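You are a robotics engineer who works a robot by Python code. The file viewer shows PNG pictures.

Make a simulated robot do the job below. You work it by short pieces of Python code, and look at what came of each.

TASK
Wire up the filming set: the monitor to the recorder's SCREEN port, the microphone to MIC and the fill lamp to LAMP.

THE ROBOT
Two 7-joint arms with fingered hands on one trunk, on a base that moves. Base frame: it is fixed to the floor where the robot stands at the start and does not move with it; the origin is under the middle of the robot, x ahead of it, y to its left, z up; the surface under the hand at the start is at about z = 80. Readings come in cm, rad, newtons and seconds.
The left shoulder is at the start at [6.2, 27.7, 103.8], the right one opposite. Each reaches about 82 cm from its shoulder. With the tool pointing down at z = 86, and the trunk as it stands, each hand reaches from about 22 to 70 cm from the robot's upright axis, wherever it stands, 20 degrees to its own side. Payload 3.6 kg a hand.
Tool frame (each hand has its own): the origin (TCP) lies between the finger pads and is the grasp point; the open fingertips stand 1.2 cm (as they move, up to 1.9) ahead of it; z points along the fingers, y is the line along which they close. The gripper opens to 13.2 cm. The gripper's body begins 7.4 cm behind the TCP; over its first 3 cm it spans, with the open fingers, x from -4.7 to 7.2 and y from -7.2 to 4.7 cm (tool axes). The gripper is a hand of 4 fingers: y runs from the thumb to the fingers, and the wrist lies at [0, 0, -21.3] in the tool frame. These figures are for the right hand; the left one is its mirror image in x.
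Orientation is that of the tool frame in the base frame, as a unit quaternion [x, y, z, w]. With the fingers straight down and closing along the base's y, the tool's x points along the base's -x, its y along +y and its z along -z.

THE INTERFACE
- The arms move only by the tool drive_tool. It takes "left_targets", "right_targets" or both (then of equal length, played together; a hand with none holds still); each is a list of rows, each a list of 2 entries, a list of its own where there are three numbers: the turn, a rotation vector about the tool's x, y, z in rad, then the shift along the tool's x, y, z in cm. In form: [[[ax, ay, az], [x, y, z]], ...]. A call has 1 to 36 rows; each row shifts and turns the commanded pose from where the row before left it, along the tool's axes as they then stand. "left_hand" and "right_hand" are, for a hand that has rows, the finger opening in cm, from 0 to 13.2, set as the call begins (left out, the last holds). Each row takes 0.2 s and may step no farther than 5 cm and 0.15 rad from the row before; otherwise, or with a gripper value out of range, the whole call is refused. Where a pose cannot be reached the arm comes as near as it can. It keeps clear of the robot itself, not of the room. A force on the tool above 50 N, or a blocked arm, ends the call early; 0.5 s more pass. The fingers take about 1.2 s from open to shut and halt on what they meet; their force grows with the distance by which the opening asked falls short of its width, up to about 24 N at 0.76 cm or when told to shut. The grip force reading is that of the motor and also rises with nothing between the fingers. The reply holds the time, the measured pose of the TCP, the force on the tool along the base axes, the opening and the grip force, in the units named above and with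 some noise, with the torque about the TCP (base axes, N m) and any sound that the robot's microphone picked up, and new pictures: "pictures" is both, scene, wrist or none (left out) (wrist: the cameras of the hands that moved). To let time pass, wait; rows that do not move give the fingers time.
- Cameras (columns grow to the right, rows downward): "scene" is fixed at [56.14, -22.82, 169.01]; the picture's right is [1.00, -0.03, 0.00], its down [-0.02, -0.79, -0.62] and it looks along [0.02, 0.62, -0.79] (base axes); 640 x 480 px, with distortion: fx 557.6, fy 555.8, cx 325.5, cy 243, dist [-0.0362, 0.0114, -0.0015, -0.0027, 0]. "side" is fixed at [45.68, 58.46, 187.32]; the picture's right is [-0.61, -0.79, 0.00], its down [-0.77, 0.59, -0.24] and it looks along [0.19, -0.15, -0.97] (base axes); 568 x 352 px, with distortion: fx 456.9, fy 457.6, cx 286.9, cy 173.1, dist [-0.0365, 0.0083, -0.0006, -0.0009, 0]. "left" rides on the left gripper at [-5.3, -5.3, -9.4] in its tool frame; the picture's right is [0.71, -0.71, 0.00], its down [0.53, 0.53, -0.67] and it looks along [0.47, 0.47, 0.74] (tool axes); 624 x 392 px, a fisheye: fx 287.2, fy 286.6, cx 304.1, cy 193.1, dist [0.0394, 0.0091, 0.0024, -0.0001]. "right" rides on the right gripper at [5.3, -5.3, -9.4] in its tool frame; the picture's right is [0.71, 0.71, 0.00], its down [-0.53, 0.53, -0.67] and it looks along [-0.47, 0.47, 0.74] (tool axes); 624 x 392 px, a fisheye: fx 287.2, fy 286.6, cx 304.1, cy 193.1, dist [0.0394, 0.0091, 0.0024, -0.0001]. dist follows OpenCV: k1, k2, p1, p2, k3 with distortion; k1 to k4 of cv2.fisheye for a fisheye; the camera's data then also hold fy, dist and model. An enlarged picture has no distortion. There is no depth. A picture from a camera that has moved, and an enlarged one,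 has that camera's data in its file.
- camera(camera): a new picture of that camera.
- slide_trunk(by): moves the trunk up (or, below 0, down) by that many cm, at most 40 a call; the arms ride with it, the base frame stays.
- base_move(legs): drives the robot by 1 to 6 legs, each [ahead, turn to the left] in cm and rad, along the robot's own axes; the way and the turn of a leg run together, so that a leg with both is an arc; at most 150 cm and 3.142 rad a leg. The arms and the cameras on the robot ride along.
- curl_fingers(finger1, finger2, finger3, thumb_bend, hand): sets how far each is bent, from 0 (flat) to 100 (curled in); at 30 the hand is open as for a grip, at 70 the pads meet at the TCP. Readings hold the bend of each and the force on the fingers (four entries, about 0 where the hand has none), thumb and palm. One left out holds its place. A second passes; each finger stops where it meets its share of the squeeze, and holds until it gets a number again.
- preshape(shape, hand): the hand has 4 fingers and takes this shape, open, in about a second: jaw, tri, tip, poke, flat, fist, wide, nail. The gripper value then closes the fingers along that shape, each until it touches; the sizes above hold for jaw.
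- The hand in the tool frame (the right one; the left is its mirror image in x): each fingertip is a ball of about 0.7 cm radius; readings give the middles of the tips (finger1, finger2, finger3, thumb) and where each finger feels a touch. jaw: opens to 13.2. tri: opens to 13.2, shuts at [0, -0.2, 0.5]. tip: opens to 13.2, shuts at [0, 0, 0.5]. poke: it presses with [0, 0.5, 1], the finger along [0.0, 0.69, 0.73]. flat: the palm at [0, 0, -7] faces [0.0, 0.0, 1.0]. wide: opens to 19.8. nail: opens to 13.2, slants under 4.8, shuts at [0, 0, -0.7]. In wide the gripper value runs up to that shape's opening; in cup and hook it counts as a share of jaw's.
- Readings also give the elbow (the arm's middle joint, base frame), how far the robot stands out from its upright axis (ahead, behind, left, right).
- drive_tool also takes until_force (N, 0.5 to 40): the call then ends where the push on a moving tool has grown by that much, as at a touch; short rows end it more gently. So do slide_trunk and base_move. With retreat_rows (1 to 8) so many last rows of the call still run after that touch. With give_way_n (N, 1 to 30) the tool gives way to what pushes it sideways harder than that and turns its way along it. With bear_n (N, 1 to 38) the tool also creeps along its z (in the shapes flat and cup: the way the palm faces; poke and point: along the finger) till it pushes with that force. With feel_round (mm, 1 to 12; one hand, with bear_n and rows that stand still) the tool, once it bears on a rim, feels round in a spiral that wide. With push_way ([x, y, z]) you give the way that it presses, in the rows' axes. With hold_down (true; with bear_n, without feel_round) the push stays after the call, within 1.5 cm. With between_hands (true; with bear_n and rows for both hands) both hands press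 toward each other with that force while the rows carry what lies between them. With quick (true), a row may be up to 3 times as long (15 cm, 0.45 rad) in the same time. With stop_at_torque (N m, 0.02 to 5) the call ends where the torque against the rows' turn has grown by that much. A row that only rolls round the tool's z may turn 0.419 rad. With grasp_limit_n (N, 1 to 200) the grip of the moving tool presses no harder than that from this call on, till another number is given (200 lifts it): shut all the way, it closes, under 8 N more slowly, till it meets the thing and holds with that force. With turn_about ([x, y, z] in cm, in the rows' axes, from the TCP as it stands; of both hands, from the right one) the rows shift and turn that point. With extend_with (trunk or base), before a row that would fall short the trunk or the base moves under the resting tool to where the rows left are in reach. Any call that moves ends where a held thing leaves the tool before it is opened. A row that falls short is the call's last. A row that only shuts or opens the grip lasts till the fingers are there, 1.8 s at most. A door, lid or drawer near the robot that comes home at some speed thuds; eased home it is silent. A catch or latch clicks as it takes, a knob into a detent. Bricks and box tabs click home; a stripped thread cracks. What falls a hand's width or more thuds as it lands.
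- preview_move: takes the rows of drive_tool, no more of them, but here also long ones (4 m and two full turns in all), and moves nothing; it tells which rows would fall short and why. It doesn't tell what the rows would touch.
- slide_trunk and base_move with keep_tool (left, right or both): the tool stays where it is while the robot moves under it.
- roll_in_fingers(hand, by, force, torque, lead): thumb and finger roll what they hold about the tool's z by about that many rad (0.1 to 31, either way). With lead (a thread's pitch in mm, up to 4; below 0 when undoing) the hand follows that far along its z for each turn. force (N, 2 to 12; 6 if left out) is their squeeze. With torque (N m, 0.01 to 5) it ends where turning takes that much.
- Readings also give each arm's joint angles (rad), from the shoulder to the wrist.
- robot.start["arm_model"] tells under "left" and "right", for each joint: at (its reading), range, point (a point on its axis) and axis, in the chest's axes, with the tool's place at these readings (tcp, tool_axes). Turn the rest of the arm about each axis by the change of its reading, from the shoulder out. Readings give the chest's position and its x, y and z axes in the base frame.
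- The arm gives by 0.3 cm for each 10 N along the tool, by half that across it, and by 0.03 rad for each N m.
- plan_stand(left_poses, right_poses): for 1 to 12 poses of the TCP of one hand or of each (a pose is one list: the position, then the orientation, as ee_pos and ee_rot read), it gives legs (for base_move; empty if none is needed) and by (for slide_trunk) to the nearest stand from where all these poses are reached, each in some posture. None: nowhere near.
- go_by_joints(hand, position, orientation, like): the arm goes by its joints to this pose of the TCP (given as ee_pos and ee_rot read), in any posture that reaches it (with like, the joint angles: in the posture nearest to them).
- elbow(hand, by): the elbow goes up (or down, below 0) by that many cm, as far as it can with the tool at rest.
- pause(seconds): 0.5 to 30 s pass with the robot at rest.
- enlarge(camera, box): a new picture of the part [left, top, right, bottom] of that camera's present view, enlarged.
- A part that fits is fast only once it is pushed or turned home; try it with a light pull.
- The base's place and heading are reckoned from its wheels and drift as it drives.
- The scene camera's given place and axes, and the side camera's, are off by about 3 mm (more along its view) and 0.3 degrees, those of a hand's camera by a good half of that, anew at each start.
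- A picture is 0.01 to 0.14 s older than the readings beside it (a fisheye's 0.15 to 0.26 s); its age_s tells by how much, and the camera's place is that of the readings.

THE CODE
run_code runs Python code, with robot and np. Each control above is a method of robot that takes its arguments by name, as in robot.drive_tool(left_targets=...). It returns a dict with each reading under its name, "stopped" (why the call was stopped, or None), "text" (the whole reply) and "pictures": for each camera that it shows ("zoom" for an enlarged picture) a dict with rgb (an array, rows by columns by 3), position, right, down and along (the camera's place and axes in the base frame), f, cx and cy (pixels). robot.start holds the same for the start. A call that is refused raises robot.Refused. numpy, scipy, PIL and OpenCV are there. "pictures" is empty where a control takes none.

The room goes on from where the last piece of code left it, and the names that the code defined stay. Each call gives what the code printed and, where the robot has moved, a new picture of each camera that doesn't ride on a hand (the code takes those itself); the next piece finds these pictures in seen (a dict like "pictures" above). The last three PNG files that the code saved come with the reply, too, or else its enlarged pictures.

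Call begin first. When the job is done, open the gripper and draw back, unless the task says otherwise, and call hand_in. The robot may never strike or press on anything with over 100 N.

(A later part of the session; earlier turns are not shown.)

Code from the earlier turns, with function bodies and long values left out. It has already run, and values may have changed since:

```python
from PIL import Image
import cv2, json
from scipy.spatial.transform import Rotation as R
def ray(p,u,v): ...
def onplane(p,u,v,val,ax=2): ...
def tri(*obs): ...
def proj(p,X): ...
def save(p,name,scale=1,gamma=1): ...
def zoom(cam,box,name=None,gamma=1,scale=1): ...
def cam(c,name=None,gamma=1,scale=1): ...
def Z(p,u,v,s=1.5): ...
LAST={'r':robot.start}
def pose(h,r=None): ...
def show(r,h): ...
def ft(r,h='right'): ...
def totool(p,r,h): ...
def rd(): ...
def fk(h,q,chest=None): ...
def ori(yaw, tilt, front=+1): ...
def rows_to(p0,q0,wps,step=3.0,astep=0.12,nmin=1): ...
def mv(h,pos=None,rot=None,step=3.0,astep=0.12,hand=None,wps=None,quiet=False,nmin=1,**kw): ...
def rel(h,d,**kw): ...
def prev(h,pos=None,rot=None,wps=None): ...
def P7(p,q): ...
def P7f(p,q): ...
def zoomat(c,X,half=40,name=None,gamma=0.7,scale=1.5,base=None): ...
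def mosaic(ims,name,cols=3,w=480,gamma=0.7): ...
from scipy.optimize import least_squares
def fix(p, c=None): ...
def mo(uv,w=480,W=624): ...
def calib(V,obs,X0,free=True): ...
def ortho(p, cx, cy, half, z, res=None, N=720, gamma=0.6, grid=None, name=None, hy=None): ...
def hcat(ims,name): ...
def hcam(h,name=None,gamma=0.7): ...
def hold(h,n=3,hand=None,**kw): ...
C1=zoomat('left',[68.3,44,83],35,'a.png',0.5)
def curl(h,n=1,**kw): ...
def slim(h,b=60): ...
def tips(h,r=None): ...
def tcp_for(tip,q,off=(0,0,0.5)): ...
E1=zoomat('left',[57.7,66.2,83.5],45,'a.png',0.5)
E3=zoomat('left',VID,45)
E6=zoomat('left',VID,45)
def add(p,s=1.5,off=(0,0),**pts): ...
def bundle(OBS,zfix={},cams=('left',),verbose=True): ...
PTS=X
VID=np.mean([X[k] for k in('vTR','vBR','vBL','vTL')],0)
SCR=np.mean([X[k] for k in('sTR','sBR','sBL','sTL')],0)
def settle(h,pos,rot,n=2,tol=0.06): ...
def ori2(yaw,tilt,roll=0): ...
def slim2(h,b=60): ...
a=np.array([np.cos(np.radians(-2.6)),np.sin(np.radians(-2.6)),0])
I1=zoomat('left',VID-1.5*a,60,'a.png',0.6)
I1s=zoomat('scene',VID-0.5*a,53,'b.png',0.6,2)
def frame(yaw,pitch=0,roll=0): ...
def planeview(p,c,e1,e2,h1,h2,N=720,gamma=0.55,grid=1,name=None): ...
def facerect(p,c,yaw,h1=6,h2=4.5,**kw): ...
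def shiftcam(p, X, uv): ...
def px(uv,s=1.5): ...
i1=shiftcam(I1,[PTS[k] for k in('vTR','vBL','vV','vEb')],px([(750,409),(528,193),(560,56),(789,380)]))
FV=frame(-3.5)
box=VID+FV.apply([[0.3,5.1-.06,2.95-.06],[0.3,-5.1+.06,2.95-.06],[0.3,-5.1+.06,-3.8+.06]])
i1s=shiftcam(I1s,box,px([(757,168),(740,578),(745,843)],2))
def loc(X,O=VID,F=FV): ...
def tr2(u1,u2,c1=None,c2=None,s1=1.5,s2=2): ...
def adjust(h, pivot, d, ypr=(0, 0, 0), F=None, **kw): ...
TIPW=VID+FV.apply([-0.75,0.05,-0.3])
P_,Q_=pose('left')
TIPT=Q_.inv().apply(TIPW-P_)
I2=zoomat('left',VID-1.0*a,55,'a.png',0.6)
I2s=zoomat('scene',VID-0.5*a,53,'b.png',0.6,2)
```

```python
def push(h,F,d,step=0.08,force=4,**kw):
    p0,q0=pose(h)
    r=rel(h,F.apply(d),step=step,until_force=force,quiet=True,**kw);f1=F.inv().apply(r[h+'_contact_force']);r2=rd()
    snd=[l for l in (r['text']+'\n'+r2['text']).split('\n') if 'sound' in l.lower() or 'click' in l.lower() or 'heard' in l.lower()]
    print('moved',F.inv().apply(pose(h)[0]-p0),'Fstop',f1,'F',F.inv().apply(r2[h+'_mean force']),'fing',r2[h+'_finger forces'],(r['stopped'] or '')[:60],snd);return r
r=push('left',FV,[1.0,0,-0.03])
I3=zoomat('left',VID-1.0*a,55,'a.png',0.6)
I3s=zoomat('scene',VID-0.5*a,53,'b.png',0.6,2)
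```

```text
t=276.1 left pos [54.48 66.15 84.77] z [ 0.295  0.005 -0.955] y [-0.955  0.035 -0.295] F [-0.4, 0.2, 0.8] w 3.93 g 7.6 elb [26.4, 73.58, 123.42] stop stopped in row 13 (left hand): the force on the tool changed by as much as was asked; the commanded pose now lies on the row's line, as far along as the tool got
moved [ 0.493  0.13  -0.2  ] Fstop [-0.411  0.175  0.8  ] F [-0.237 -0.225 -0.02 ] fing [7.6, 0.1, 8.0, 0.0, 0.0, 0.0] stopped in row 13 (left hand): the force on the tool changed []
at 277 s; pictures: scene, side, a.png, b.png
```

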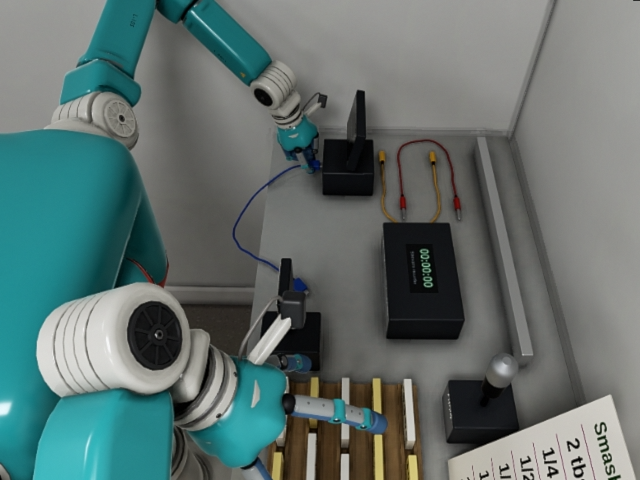

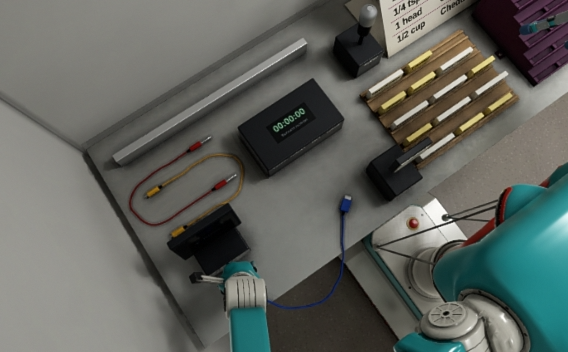

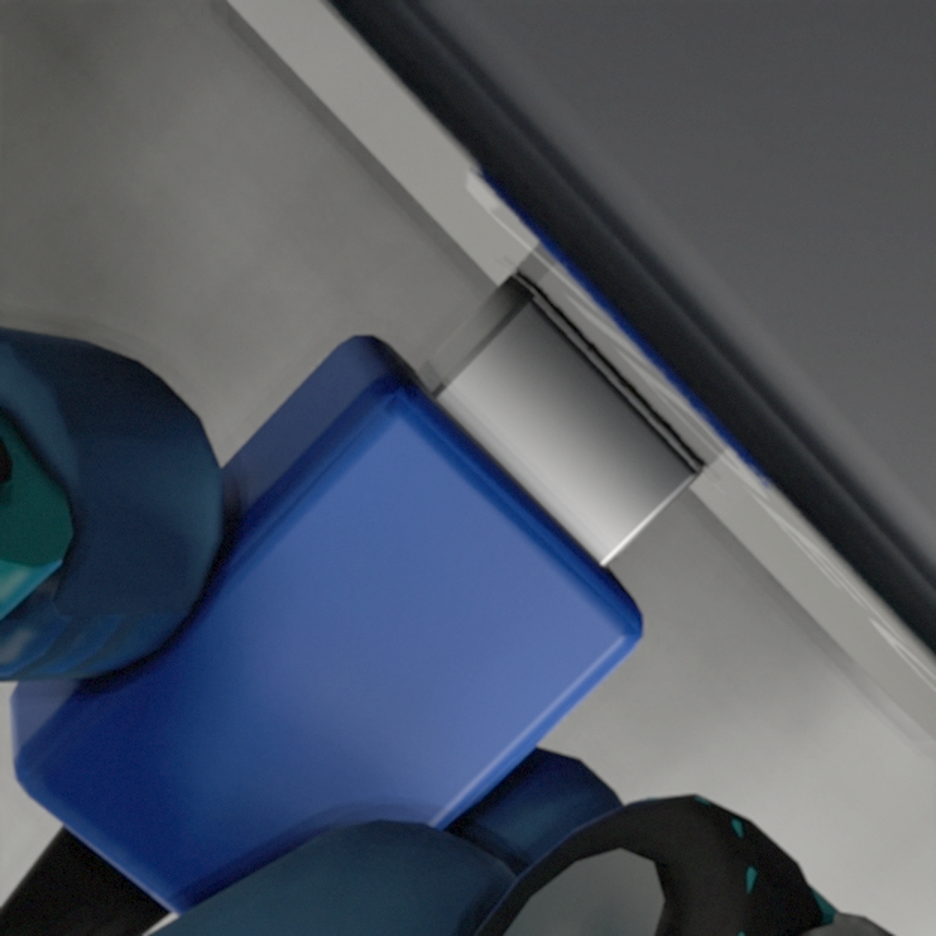

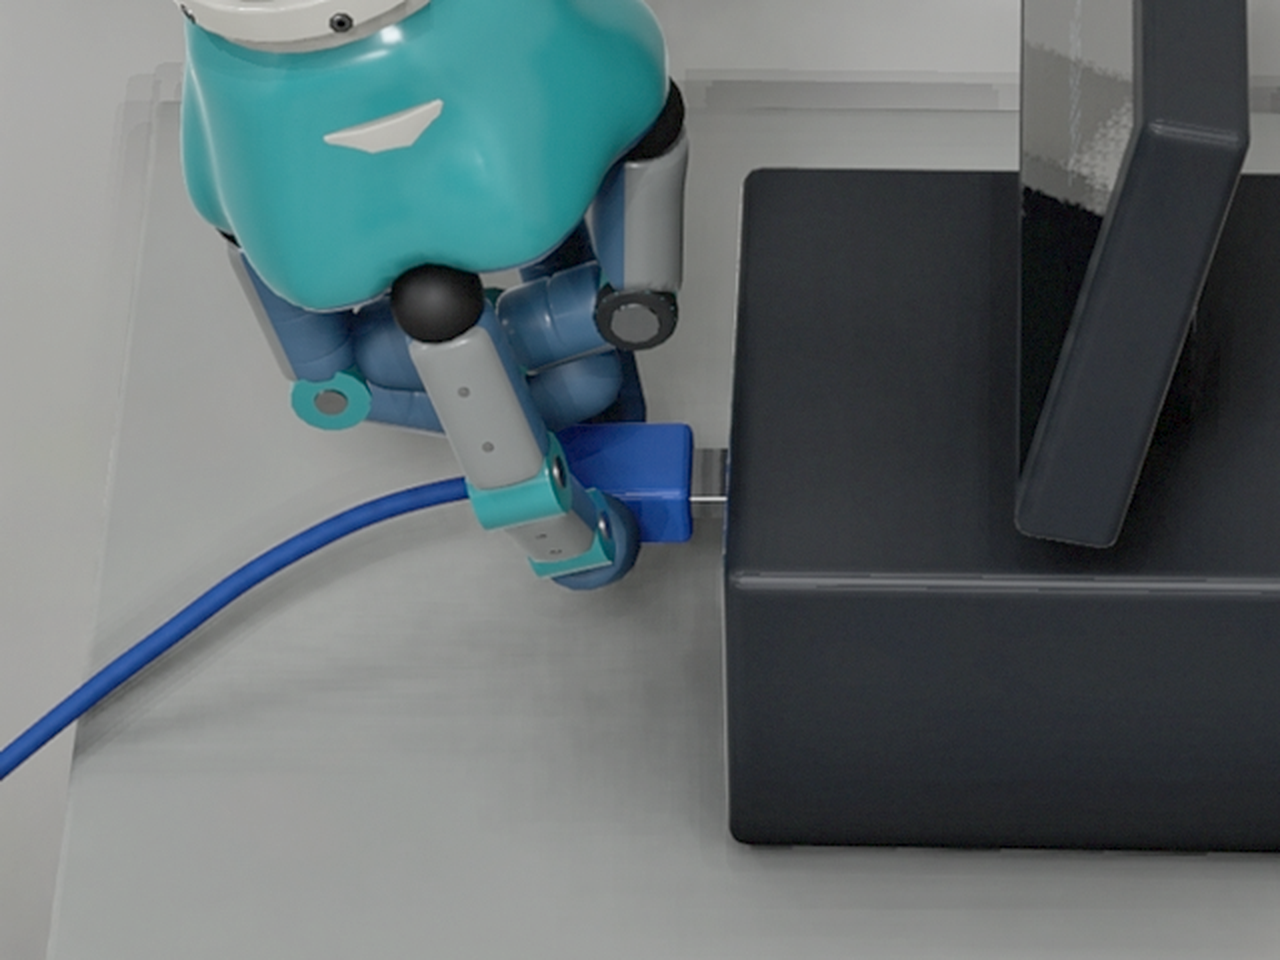

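```python
r=push('left',FV,[1.2,0,0],force=8)
I3=zoomat('left',VID-1.0*a,55,'a.png',0.6)
I3s=zoomat('scene',VID-0.5*a,53,'b.png',0.6,2)
```

```text
t=279.5 left pos [55.04 65.92 84.84] z [ 0.291  0.004 -0.957] y [-0.956  0.032 -0.291] F [2.3, -0.2, 0.4] w 3.88 g 6.5 elb [26.75, 73.45, 122.75] stop stopped in row 12 (left hand): the force on the tool changed by as much as was asked; the commanded pose now lies on the row's line, as far along as the tool got
moved [ 0.582 -0.185  0.18 ] Fstop [ 2.308 -0.059  0.4  ] F [2.982 0.052 0.02 ] fing [6.5, 0.0, 6.5, 0.0, 0.0, 0.0] stopped in row 12 (left hand): the force on the tool changed []
at 280 s; pictures: scene, side, a.png, b.png
```

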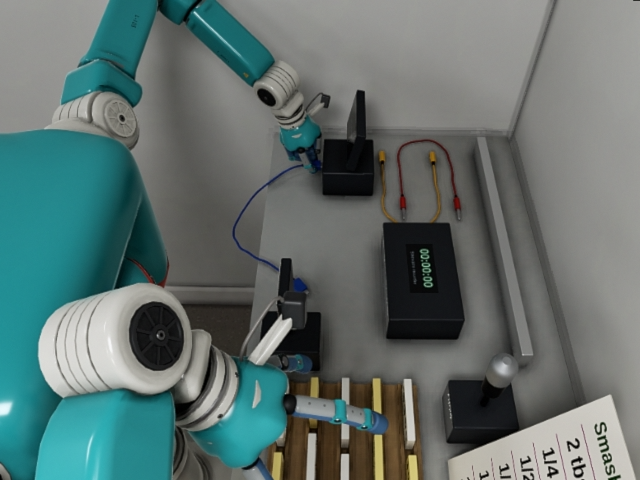

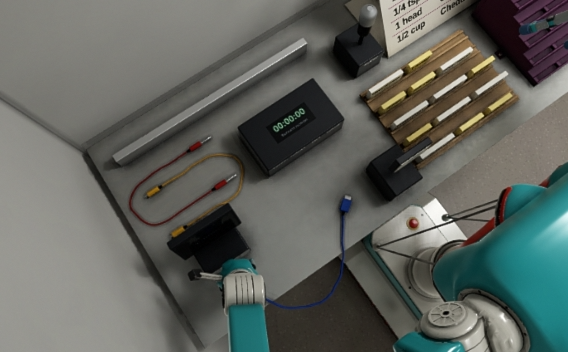

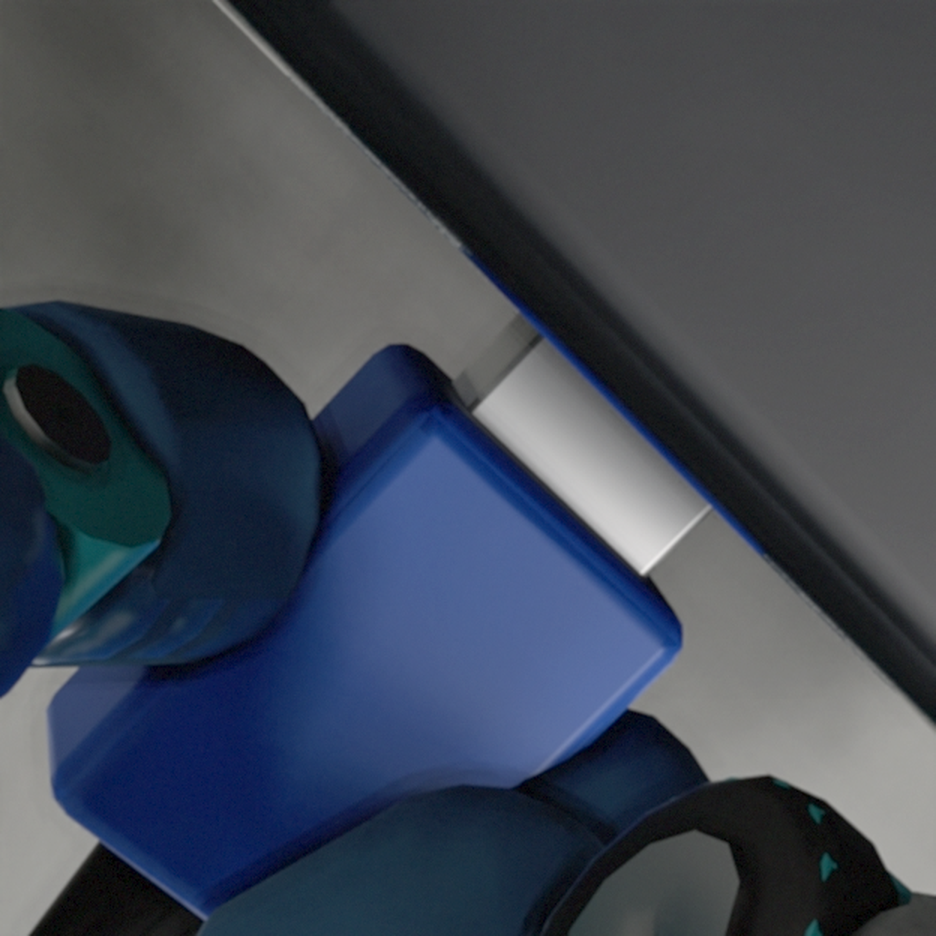

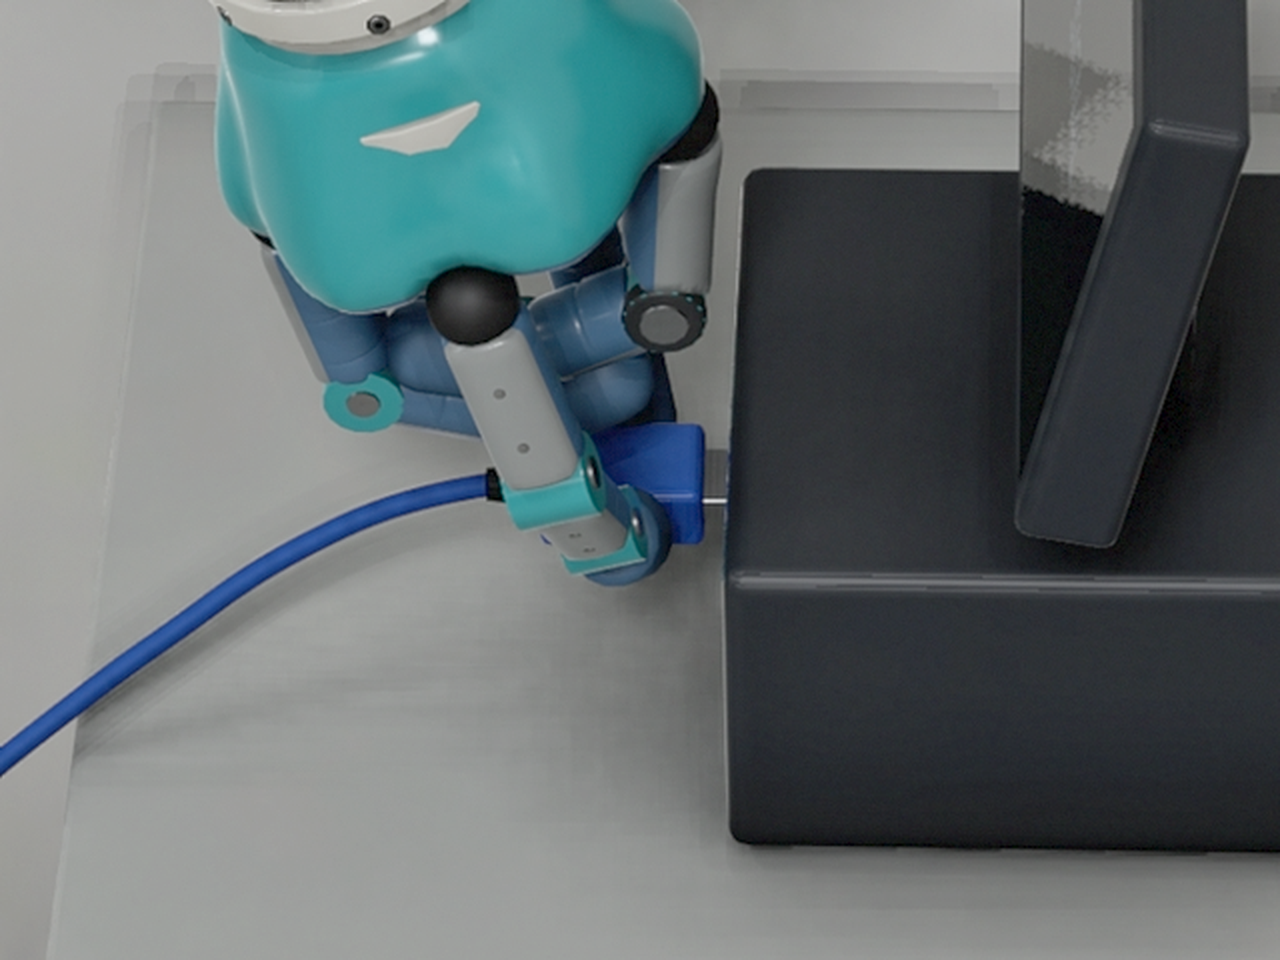

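```python
r=curl('left',1,finger1=61,finger3=61);ft(r,'left')
r=push('left',FV,[-2.5,0,-0.15],step=0.3,force=3)
r=curl('left',1,finger1=66,finger3=66);ft(r,'left');rd()
I3=zoomat('left',VID-2.5*a,70,'a.png',0.6)
I3s=zoomat('scene',VID-0.5*a,53,'b.png',0.6,2)
```

```text
fingers [[-2.15, 0.06, 0.57], [-0.05, -0.63, -2.17], [2.06, -0.01, 0.51], [-0.04, 2.32, -3.96]] [61.0, 87.0, 61.0, 100.0] 3.97 [0.0, 0.0, 0.0, 0.0, 0.1, 0.0] 0.0
moved [-2.342  0.117 -0.21 ] Fstop [1.098 0.067 0.1  ] F [-0.195 -0.092 -0.31 ] fing [0.0, 0.0, 0.1, 0.0, 0.0, 0.0]  []
fingers [[-1.25, -0.04, 0.56], [-0.03, -0.58, -2.19], [1.45, 0.06, 0.63], [-0.01, 2.38, -3.77]] [66.0, 86.0, 66.0, 100.0] 3.64 [0.0, 0.0, 0.1, 0.0, 0.0, 0.0] 0.1
at 285 s; pictures: scene, side, a.png, b.png
```

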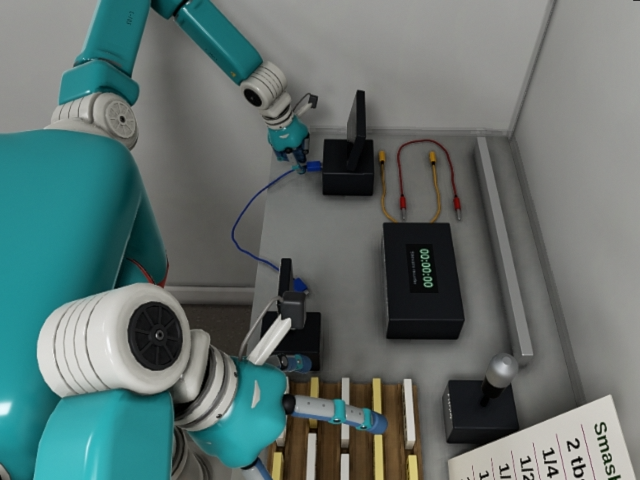

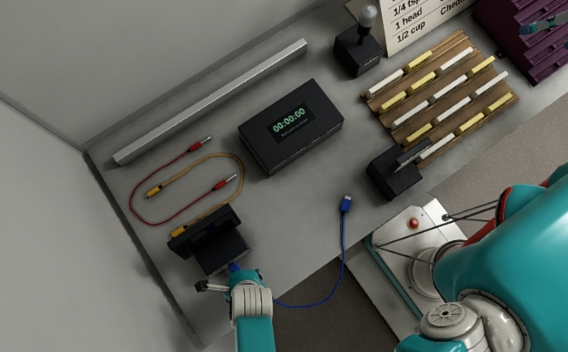

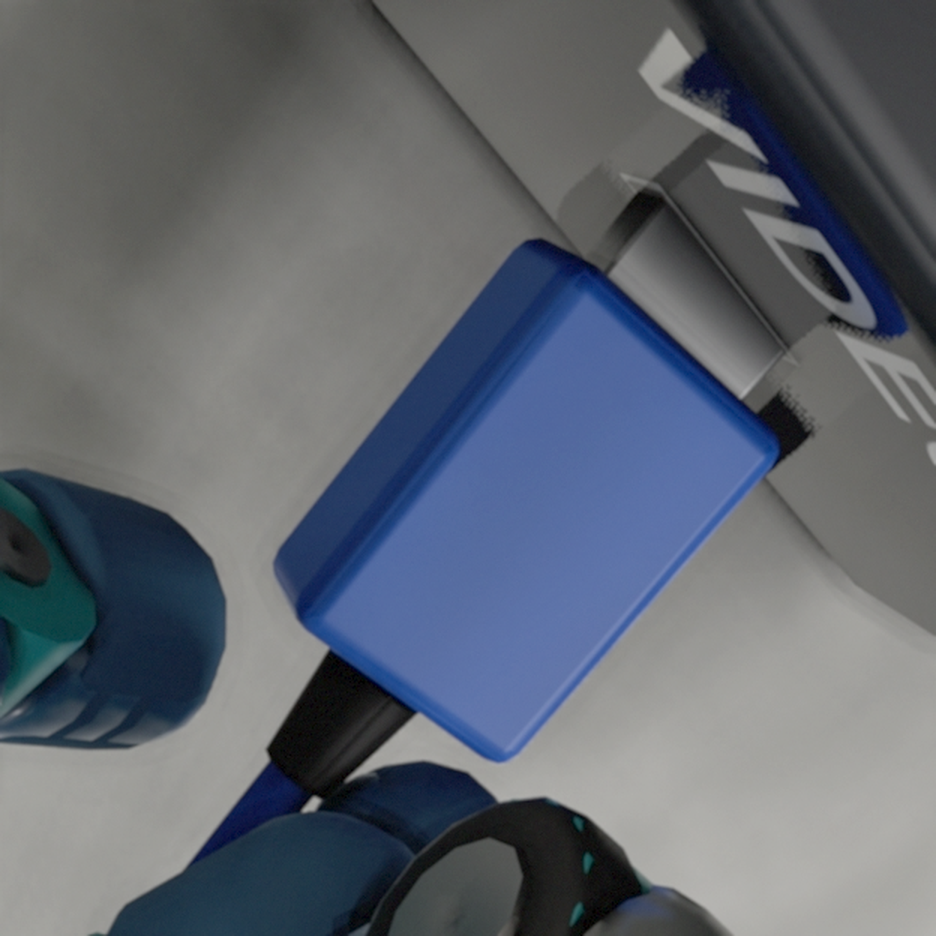

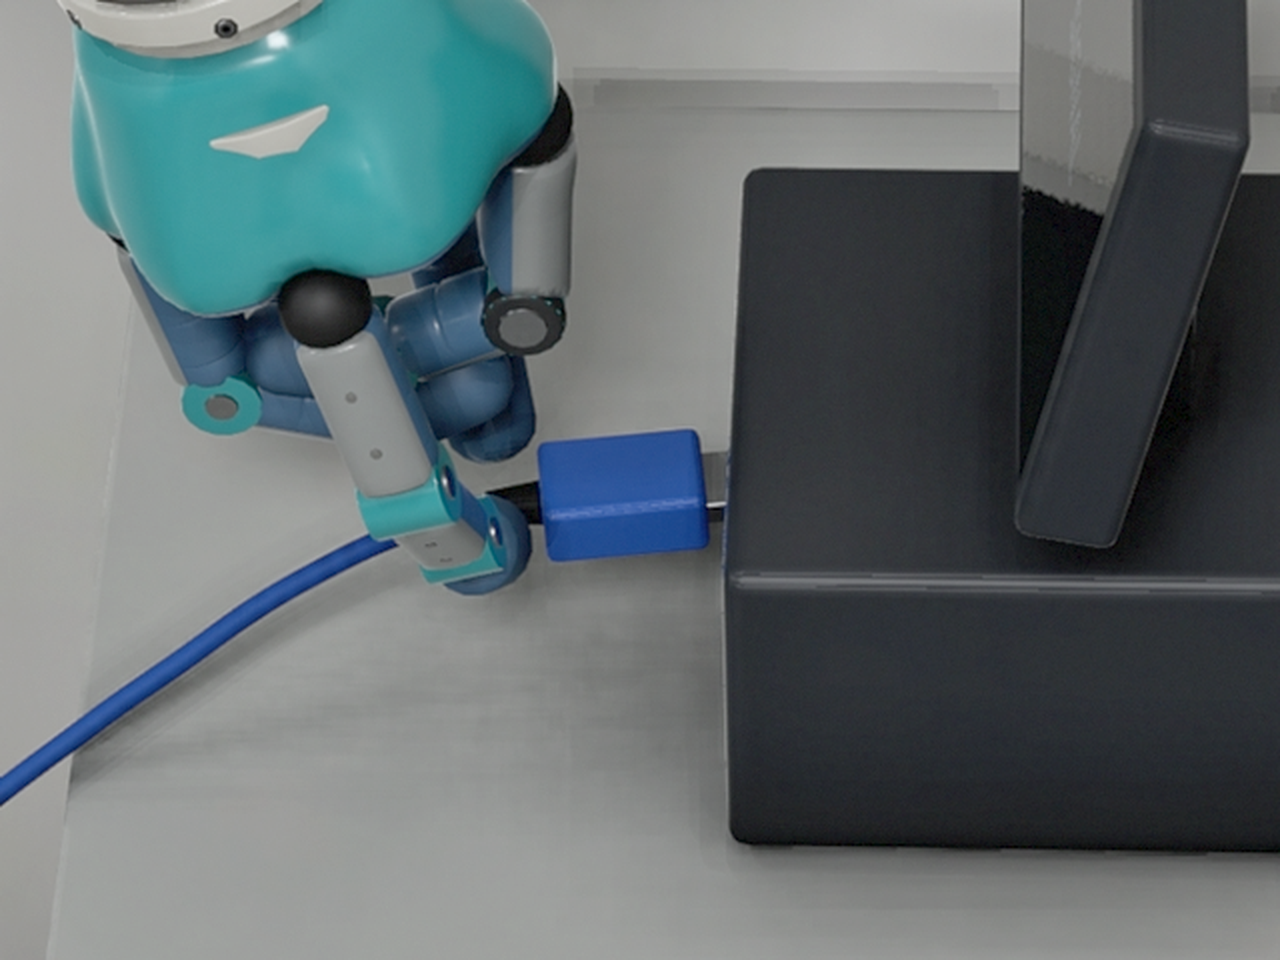

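```python
r=push('left',FV,[0,-0.05,-0.4],step=0.2,force=3)
r=curl('left',1,finger1=69,finger3=69);ft(r,'left')
r=curl('left',1,finger1=74,finger3=74);ft(r,'left')
r=push('left',FV,[0.05,0,0.4],step=0.1,force=3)
I3s=zoomat('scene',VID-0.5*a,53,'a.png',0.6,1.5)
r=push('left',FV,[1.2,0,0],step=0.08,force=13)
I3=zoomat('left',VID-2.5*a,70,'b.png',0.6)
I3s=zoomat('scene',VID-0.5*a,53,'c.png',0.6,2)
```

```text
moved [-0.082  0.025 -0.38 ] Fstop [ 0.049 -0.799  0.3  ] F [-0.175  0.069 -0.03 ] fing [0.0, 0.0, 0.1, 0.1, 0.1, 0.0]  []
fingers [[-0.9, 0.03, 0.65], [-0.03, -0.58, -2.19], [0.77, 0.02, 0.58], [0.01, 2.32, -3.88]] [68.0, 87.0, 70.0, 100.0] 3.61 [0.9, 0.1, 1.0, 0.0, 0.0, 0.1] 0.7
fingers [[-0.77, -0.02, 0.53], [-0.03, -0.58, -2.19], [0.7, 0.03, 0.49], [0.01, 2.4, -3.73]] [69.0, 87.0, 70.0, 100.0] 3.54 [4.1, 0.0, 4.1, 0.0, 0.0, 0.1] 3.6
t=290.7 left pos [52.43 66.01 84.45] z [ 0.29   0.005 -0.957] y [-0.957  0.031 -0.289] F [-2.2, 0.0, 0.2] w 3.54 g 4.7 elb [25.58, 73.23, 124.31] stop stopped in row 5 (left hand): the force on the tool changed by as much as was asked; the commanded pose now lies on the row's line, as far along as the tool got
moved [-0.039 -0.183  0.08 ] Fstop [-2.196 -0.134  0.2  ] F [-2.505 -0.163 -0.21 ] fing [4.4, 0.1, 4.4, 0.0, 0.0, 0.0] stopped in row 5 (left hand): the force on the tool changed  []
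t=295.1 left pos [52.9  66.02 84.49] z [ 0.284  0.006 -0.959] y [-0.958  0.031 -0.284] F [-4.7, -0.4, 1.7] w 3.41 g 7.4 elb [26.18, 73.21, 123.91] stop stopped in row 15 (left hand): the force on the tool changed by as much as was asked; the commanded pose now lies on the row's line, as far along as the tool got
moved [0.454 0.108 0.03 ] Fstop [-4.667 -0.686  1.7  ] F [-4.35  -0.466  1.28 ] fing [7.2, 0.1, 6.1, 0.0, 0.0, 0.1] stopped in row 15 (left hand): the force on the tool changed []
at 296 s; pictures: scene, side, a.png, b.png, c.png
```

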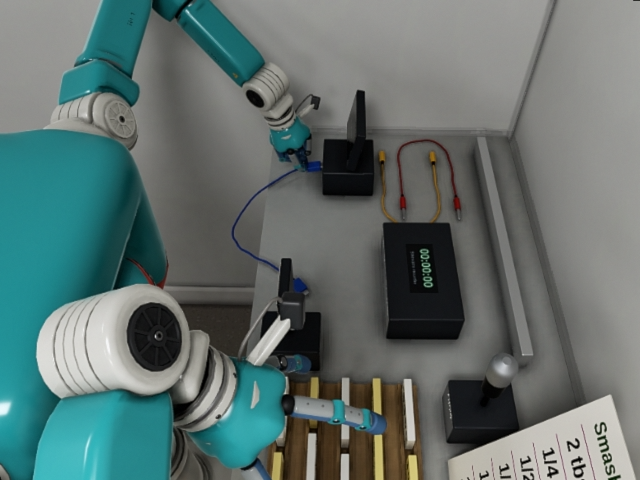

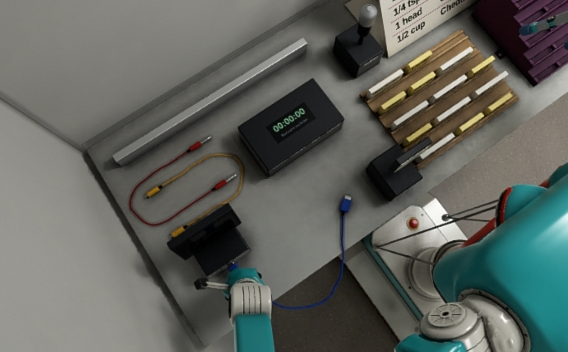

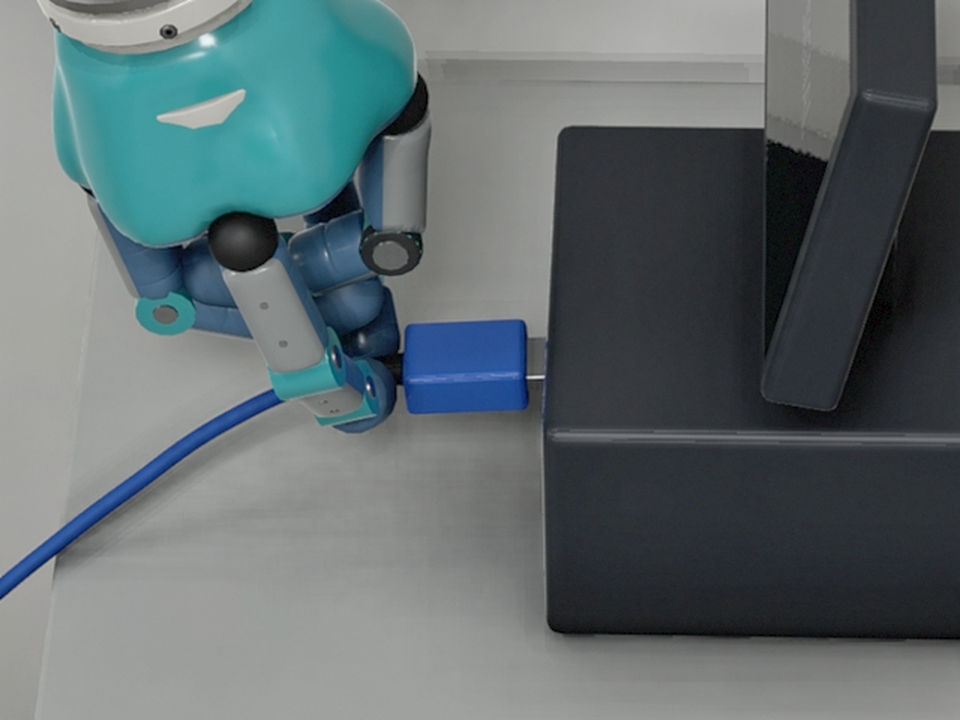

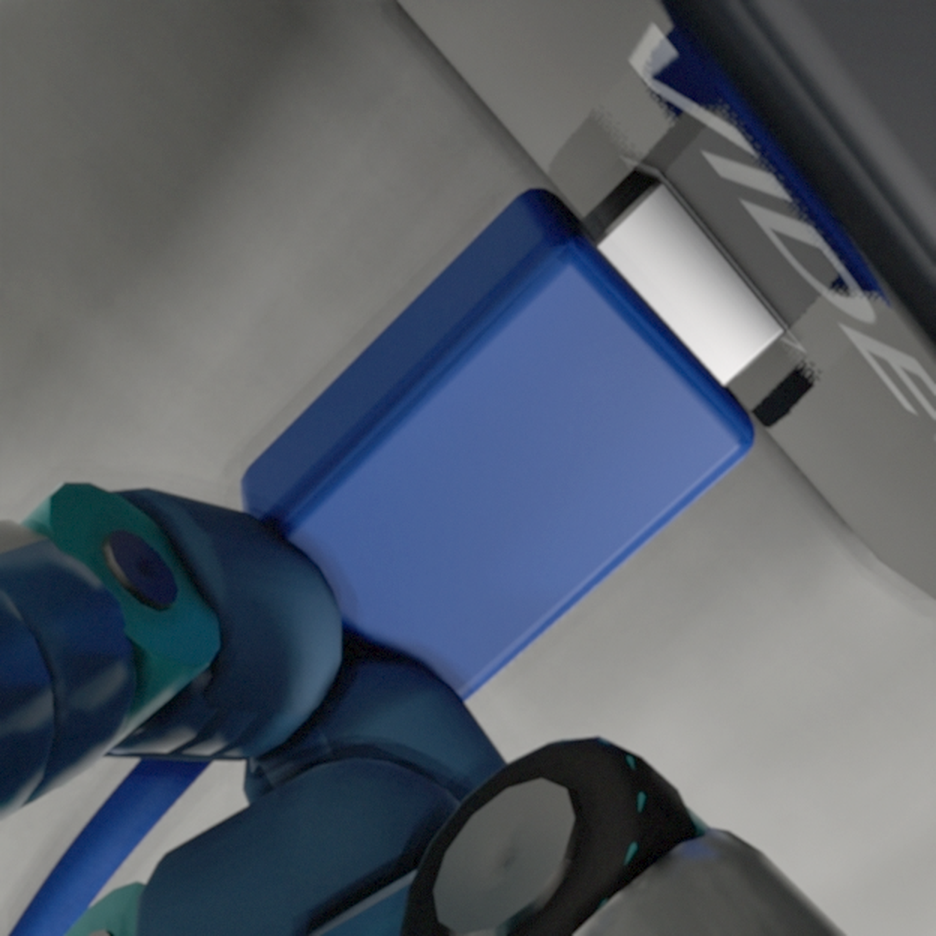

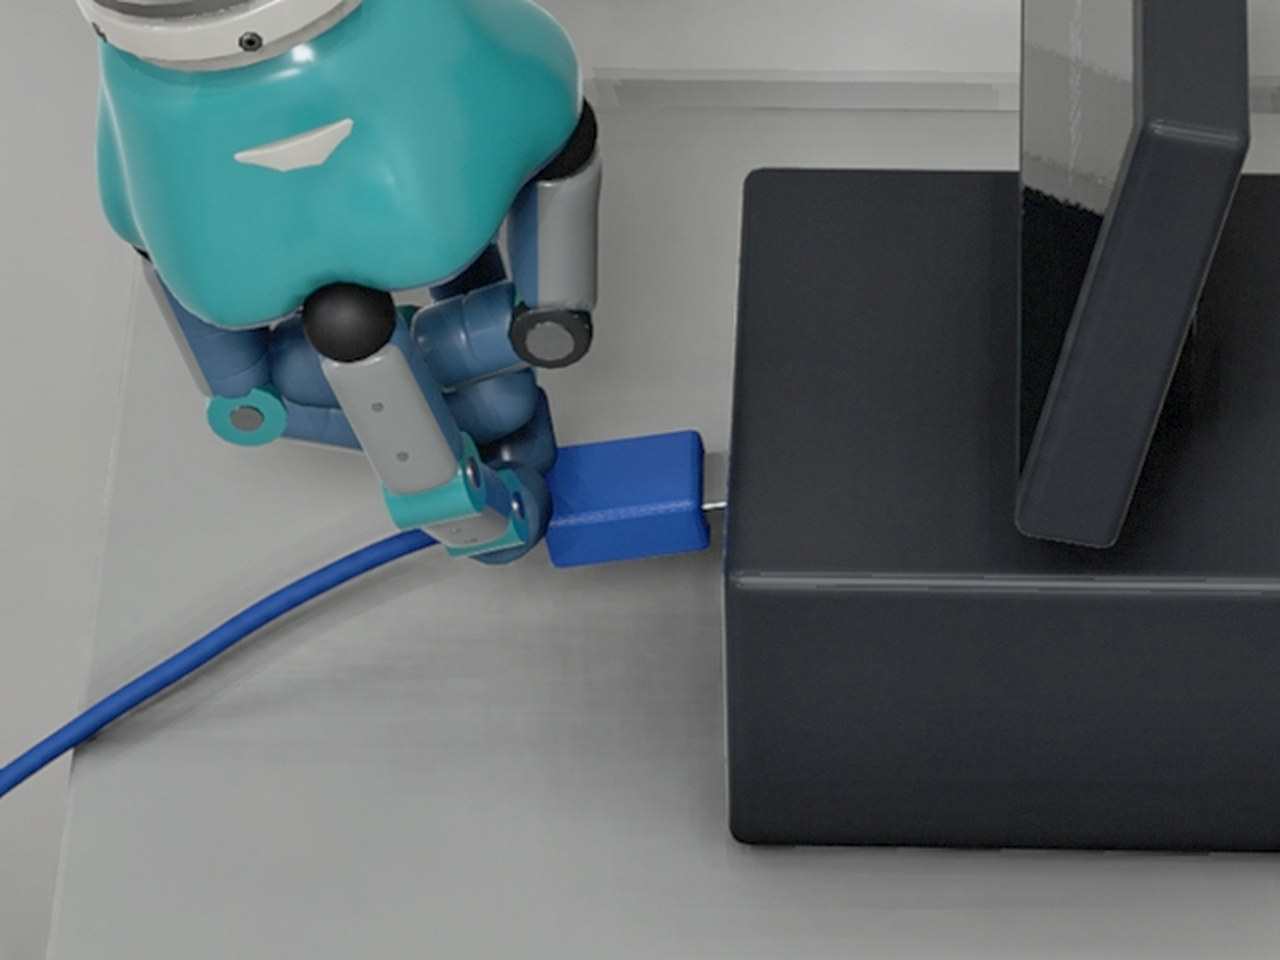

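```python
ft(LAST['r'],'left');print(loc(tips('left')[[0,2]]))
r=push('left',FV,[-0.45,0,0],step=0.15,force=6)
r=curl('left',1,finger1=63,finger3=63);ft(r,'left');rd()
t=loc(tips('left')[[0,2]]).mean(0);print(t)
r=push('left',FV,[-4.35-t[0],-0.05-t[1],-0.6-t[2]],step=0.2,force=4)
r=curl('left',1,finger1=67,finger3=67);ft(r,'left')
r=curl('left',1,finger1=70,finger3=70);ft(r,'left');rd();print(loc(tips('left')[[0,2]]))
I3=zoomat('left',VID-2.5*a,70,'b.png',0.6)
I3s=zoomat('scene',VID-0.5*a,53,'c.png',0.6,2)
```

```text
fingers [[-0.69, 0.0, 0.44], [-0.03, -0.58, -2.19], [0.46, -0.07, 0.27], [-0.07, 2.39, -3.93]] [71.0, 87.0, 72.0, 100.0] 3.44 [7.2, 0.1, 6.1, 0.0, 0.0, 0.1] 6.0
[[-4.252  0.436  0.465]
 [-4.206 -0.716  0.629]]
t=296.9 left pos [52.84 66.08 84.38] z [ 0.294 -0.    -0.956] y [-0.955  0.039 -0.293] F [-1.7, 0.5, 1.1] w 3.38 g 0.1 elb [25.9, 73.18, 123.87] stop stopped in row 3 (left hand): the held thing left the tool; the commanded pose is now the measured one
moved [-0.039 -0.012 -0.08 ] Fstop [-1.727  0.395  1.1  ] F [-1.103  0.674  1.02 ] fing [0.0, 0.1, 0.0, 0.0, 0.1, 0.1] stopped in row 3 (left hand): the held thing left the tool;  []
fingers [[-1.99, -0.02, 0.47], [0.0, -0.55, -2.17], [1.79, -0.05, 0.52], [0.01, 2.43, -3.9]] [62.0, 87.0, 63.0, 100.0] 3.83 [0.0, 0.0, 0.0, 0.1, 0.1, 0.1] 0.0
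[-4.235 -0.228  0.307]
moved [-0.133  0.212 -0.98 ] Fstop [0.998 0.061 0.   ] F [-0.035 -0.243 -0.32 ] fing [0.1, 0.0, 0.0, 0.0, 0.0, 0.1]  []
fingers [[-1.17, -0.05, 0.51], [0.04, -0.6, -2.05], [1.21, -0.01, 0.45], [0.06, 2.48, -3.84]] [67.0, 86.0, 67.0, 100.0] 3.6 [0.0, 0.0, 0.1, 0.1, 0.1, 0.1] 0.1
fingers [[-0.45, 0.06, 0.53], [-0.01, -0.55, -2.19], [0.32, 0.04, 0.32], [-0.02, 2.27, -3.97]] [71.0, 87.0, 72.0, 100.0] 3.47 [0.0, 0.1, 0.5, 0.1, 0.0, 0.0] 0.5
[[-4.444  0.504 -0.716]
 [-4.312 -0.923 -0.744]]
at 304 s; pictures: scene, side, b.png, c.png
```

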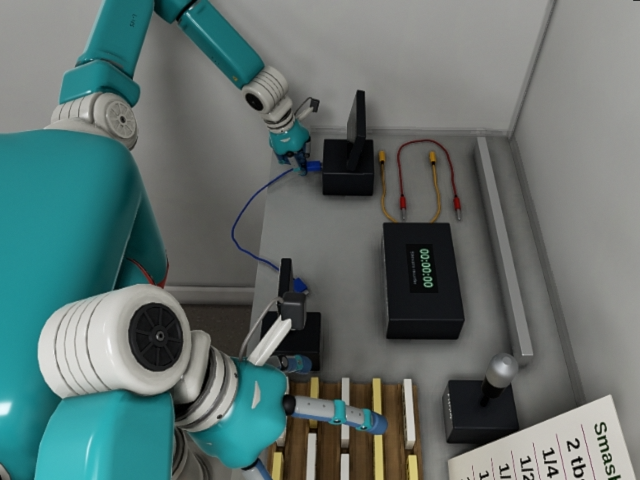

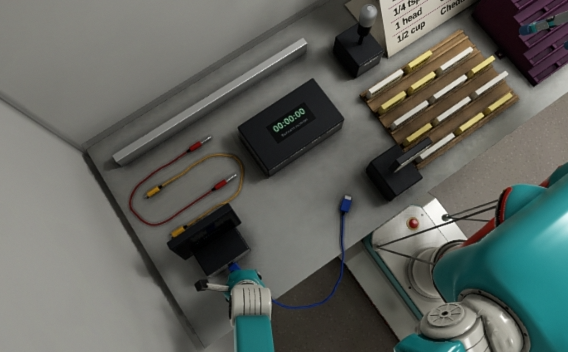

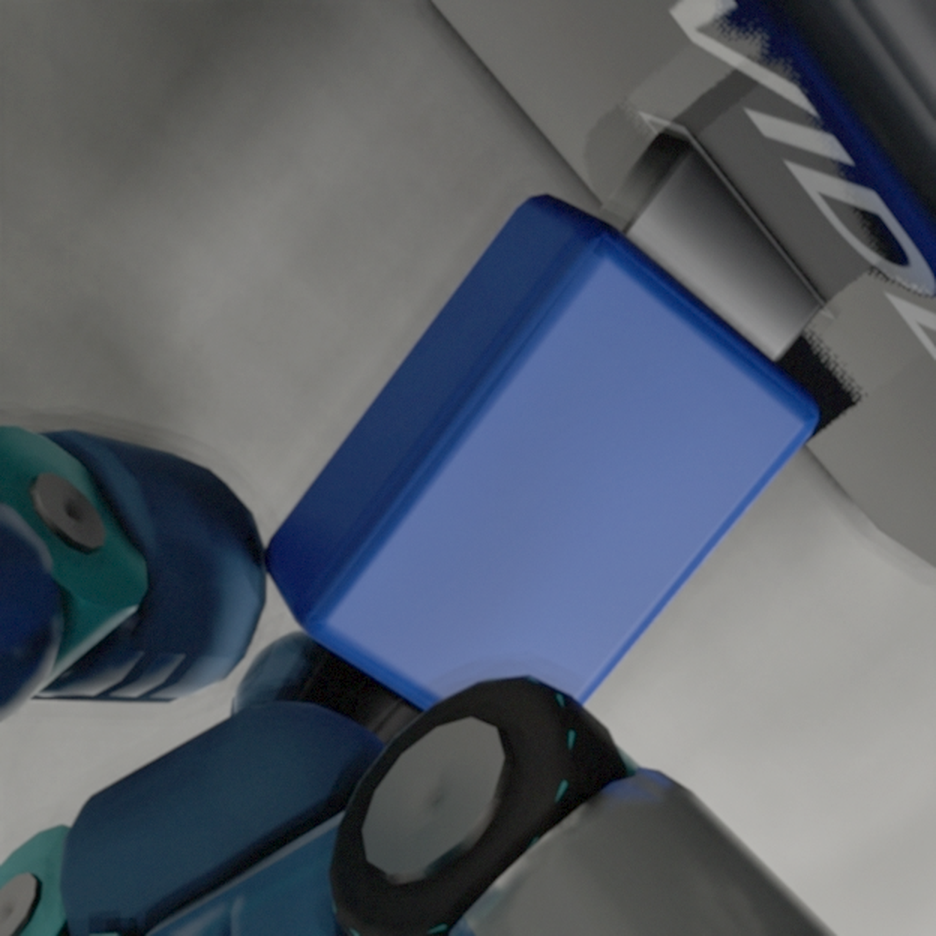

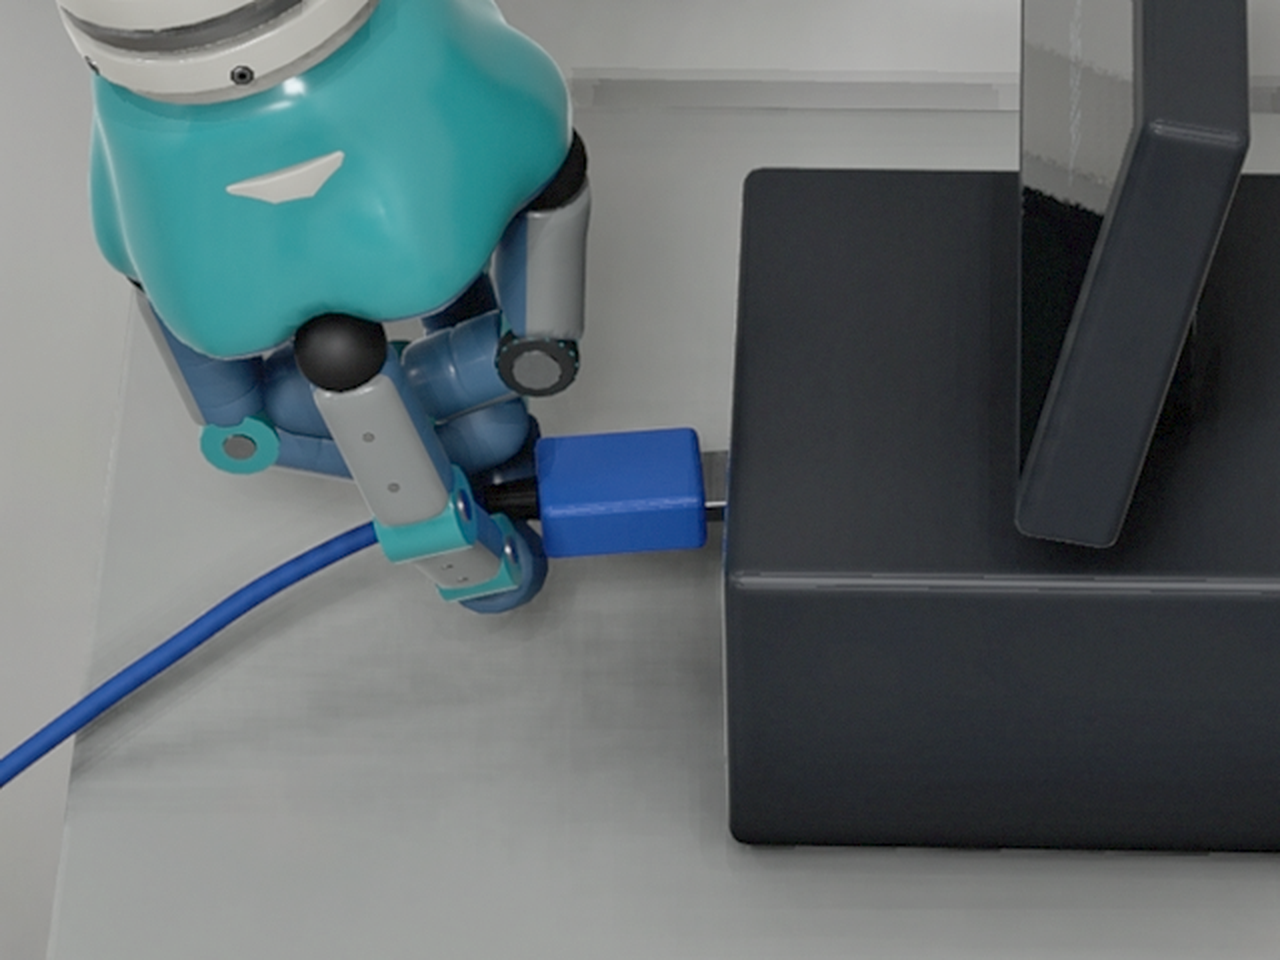

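```python
def two(pl,ps,O,F,x=-2,z=0.55,name='a.png',h1=3,h2=2.5):
    c=O+F.apply([x,0,z]);hcat([planeview(pl,c,F.apply([1,0,0]),F.apply([0,1,0]),h1,h2,grid=0.5),planeview(ps,c,F.apply([1,0,0]),F.apply([0,1,0]),h1,h2,grid=0.5)],name)
two(I3,dict(i1s,rgb=I3s['rgb']),VID,FV)
```

```text
at 304 s; pictures: a.png
```

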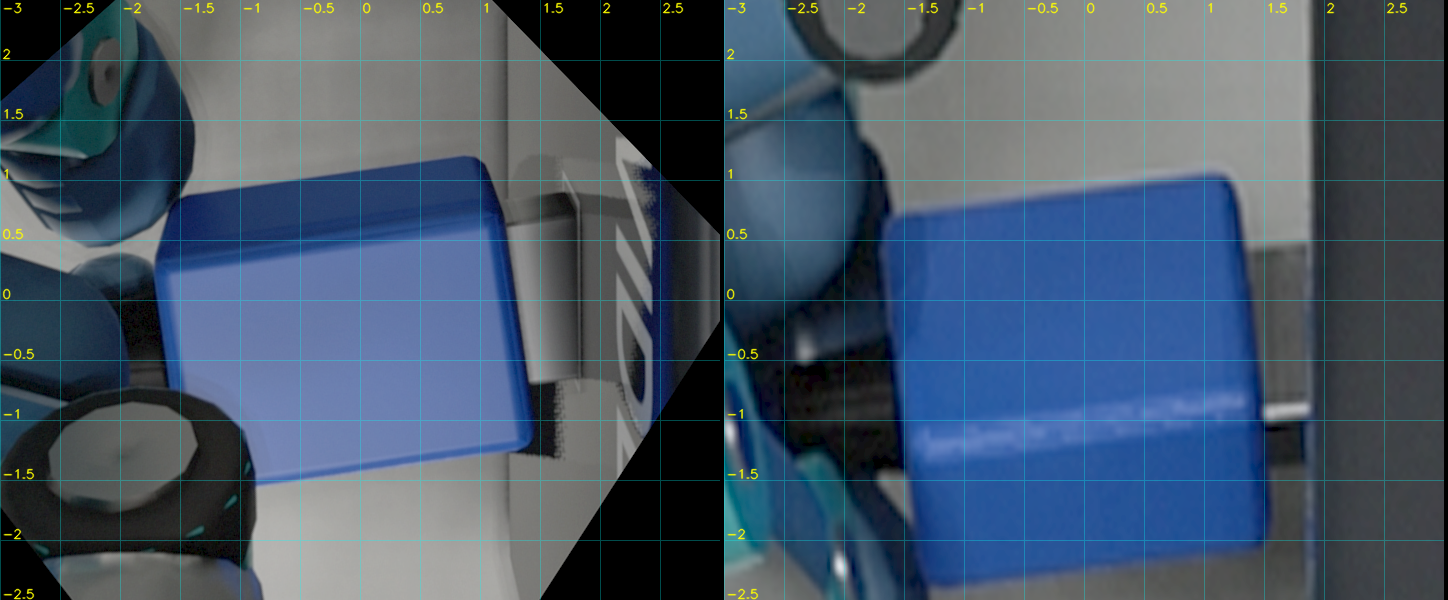

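```python
r=curl('left',1,finger1=66,finger3=66);ft(r,'left')
r=push('left',FV,[0.05,-0.1,0.25],step=0.15,force=4)
r=curl('left',1,finger1=70,finger3=70);ft(r,'left')
r=curl('left',1,finger1=73,finger3=73);ft(r,'left')
r=push('left',FV,[0,0.45,0.05],step=0.1,force=4);print(loc(tips('left')[[0,2]]))
I3=zoomat('left',VID-2.5*a,70)
I3s=zoomat('scene',VID-0.5*a,53)
two(I3,dict(i1s,rgb=I3s['rgb']),VID,FV,x=-2.5)
```

```text
fingers [[-1.33, -0.02, 0.61], [0.09, -0.59, -2.13], [1.28, 0.0, 0.51], [0.01, 2.41, -3.78]] [66.0, 86.0, 66.0, 100.0] 3.67 [0.0, 0.0, 0.1, 0.0, 0.0, 0.0] 0.0
moved [ 0.071 -0.176  0.47 ] Fstop [-0.336  0.581  0.4  ] F [-0.339 -0.031  0.28 ] fing [0.0, 0.0, 0.1, 0.0, 0.0, 0.1]  []
fingers [[-0.65, 0.0, 0.5], [-0.04, -0.65, -2.21], [0.65, 0.05, 0.48], [-0.03, 2.36, -3.77]] [70.0, 87.0, 70.0, 100.0] 3.5 [0.0, 0.0, 0.4, 0.0, 0.1, 0.0] 0.3
fingers [[-0.47, -0.07, 0.18], [-0.04, -0.65, -2.21], [0.44, 0.02, 0.32], [-0.03, 2.36, -3.77]] [72.0, 87.0, 72.0, 100.0] 3.3 [0.0, 0.0, 0.0, 0.0, 0.0, 0.0] 0.1
moved [ 0.077  0.536 -0.14 ] Fstop [0.799 0.049 0.2  ] F [ 0.354 -0.549 -0.36 ] fing [0.0, 0.1, 0.0, 0.1, 0.1, 0.0]  []
[[-4.306  0.729 -0.011]
 [-4.329 -0.18  -0.182]]
at 310 s; pictures: scene, side, a.png
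```

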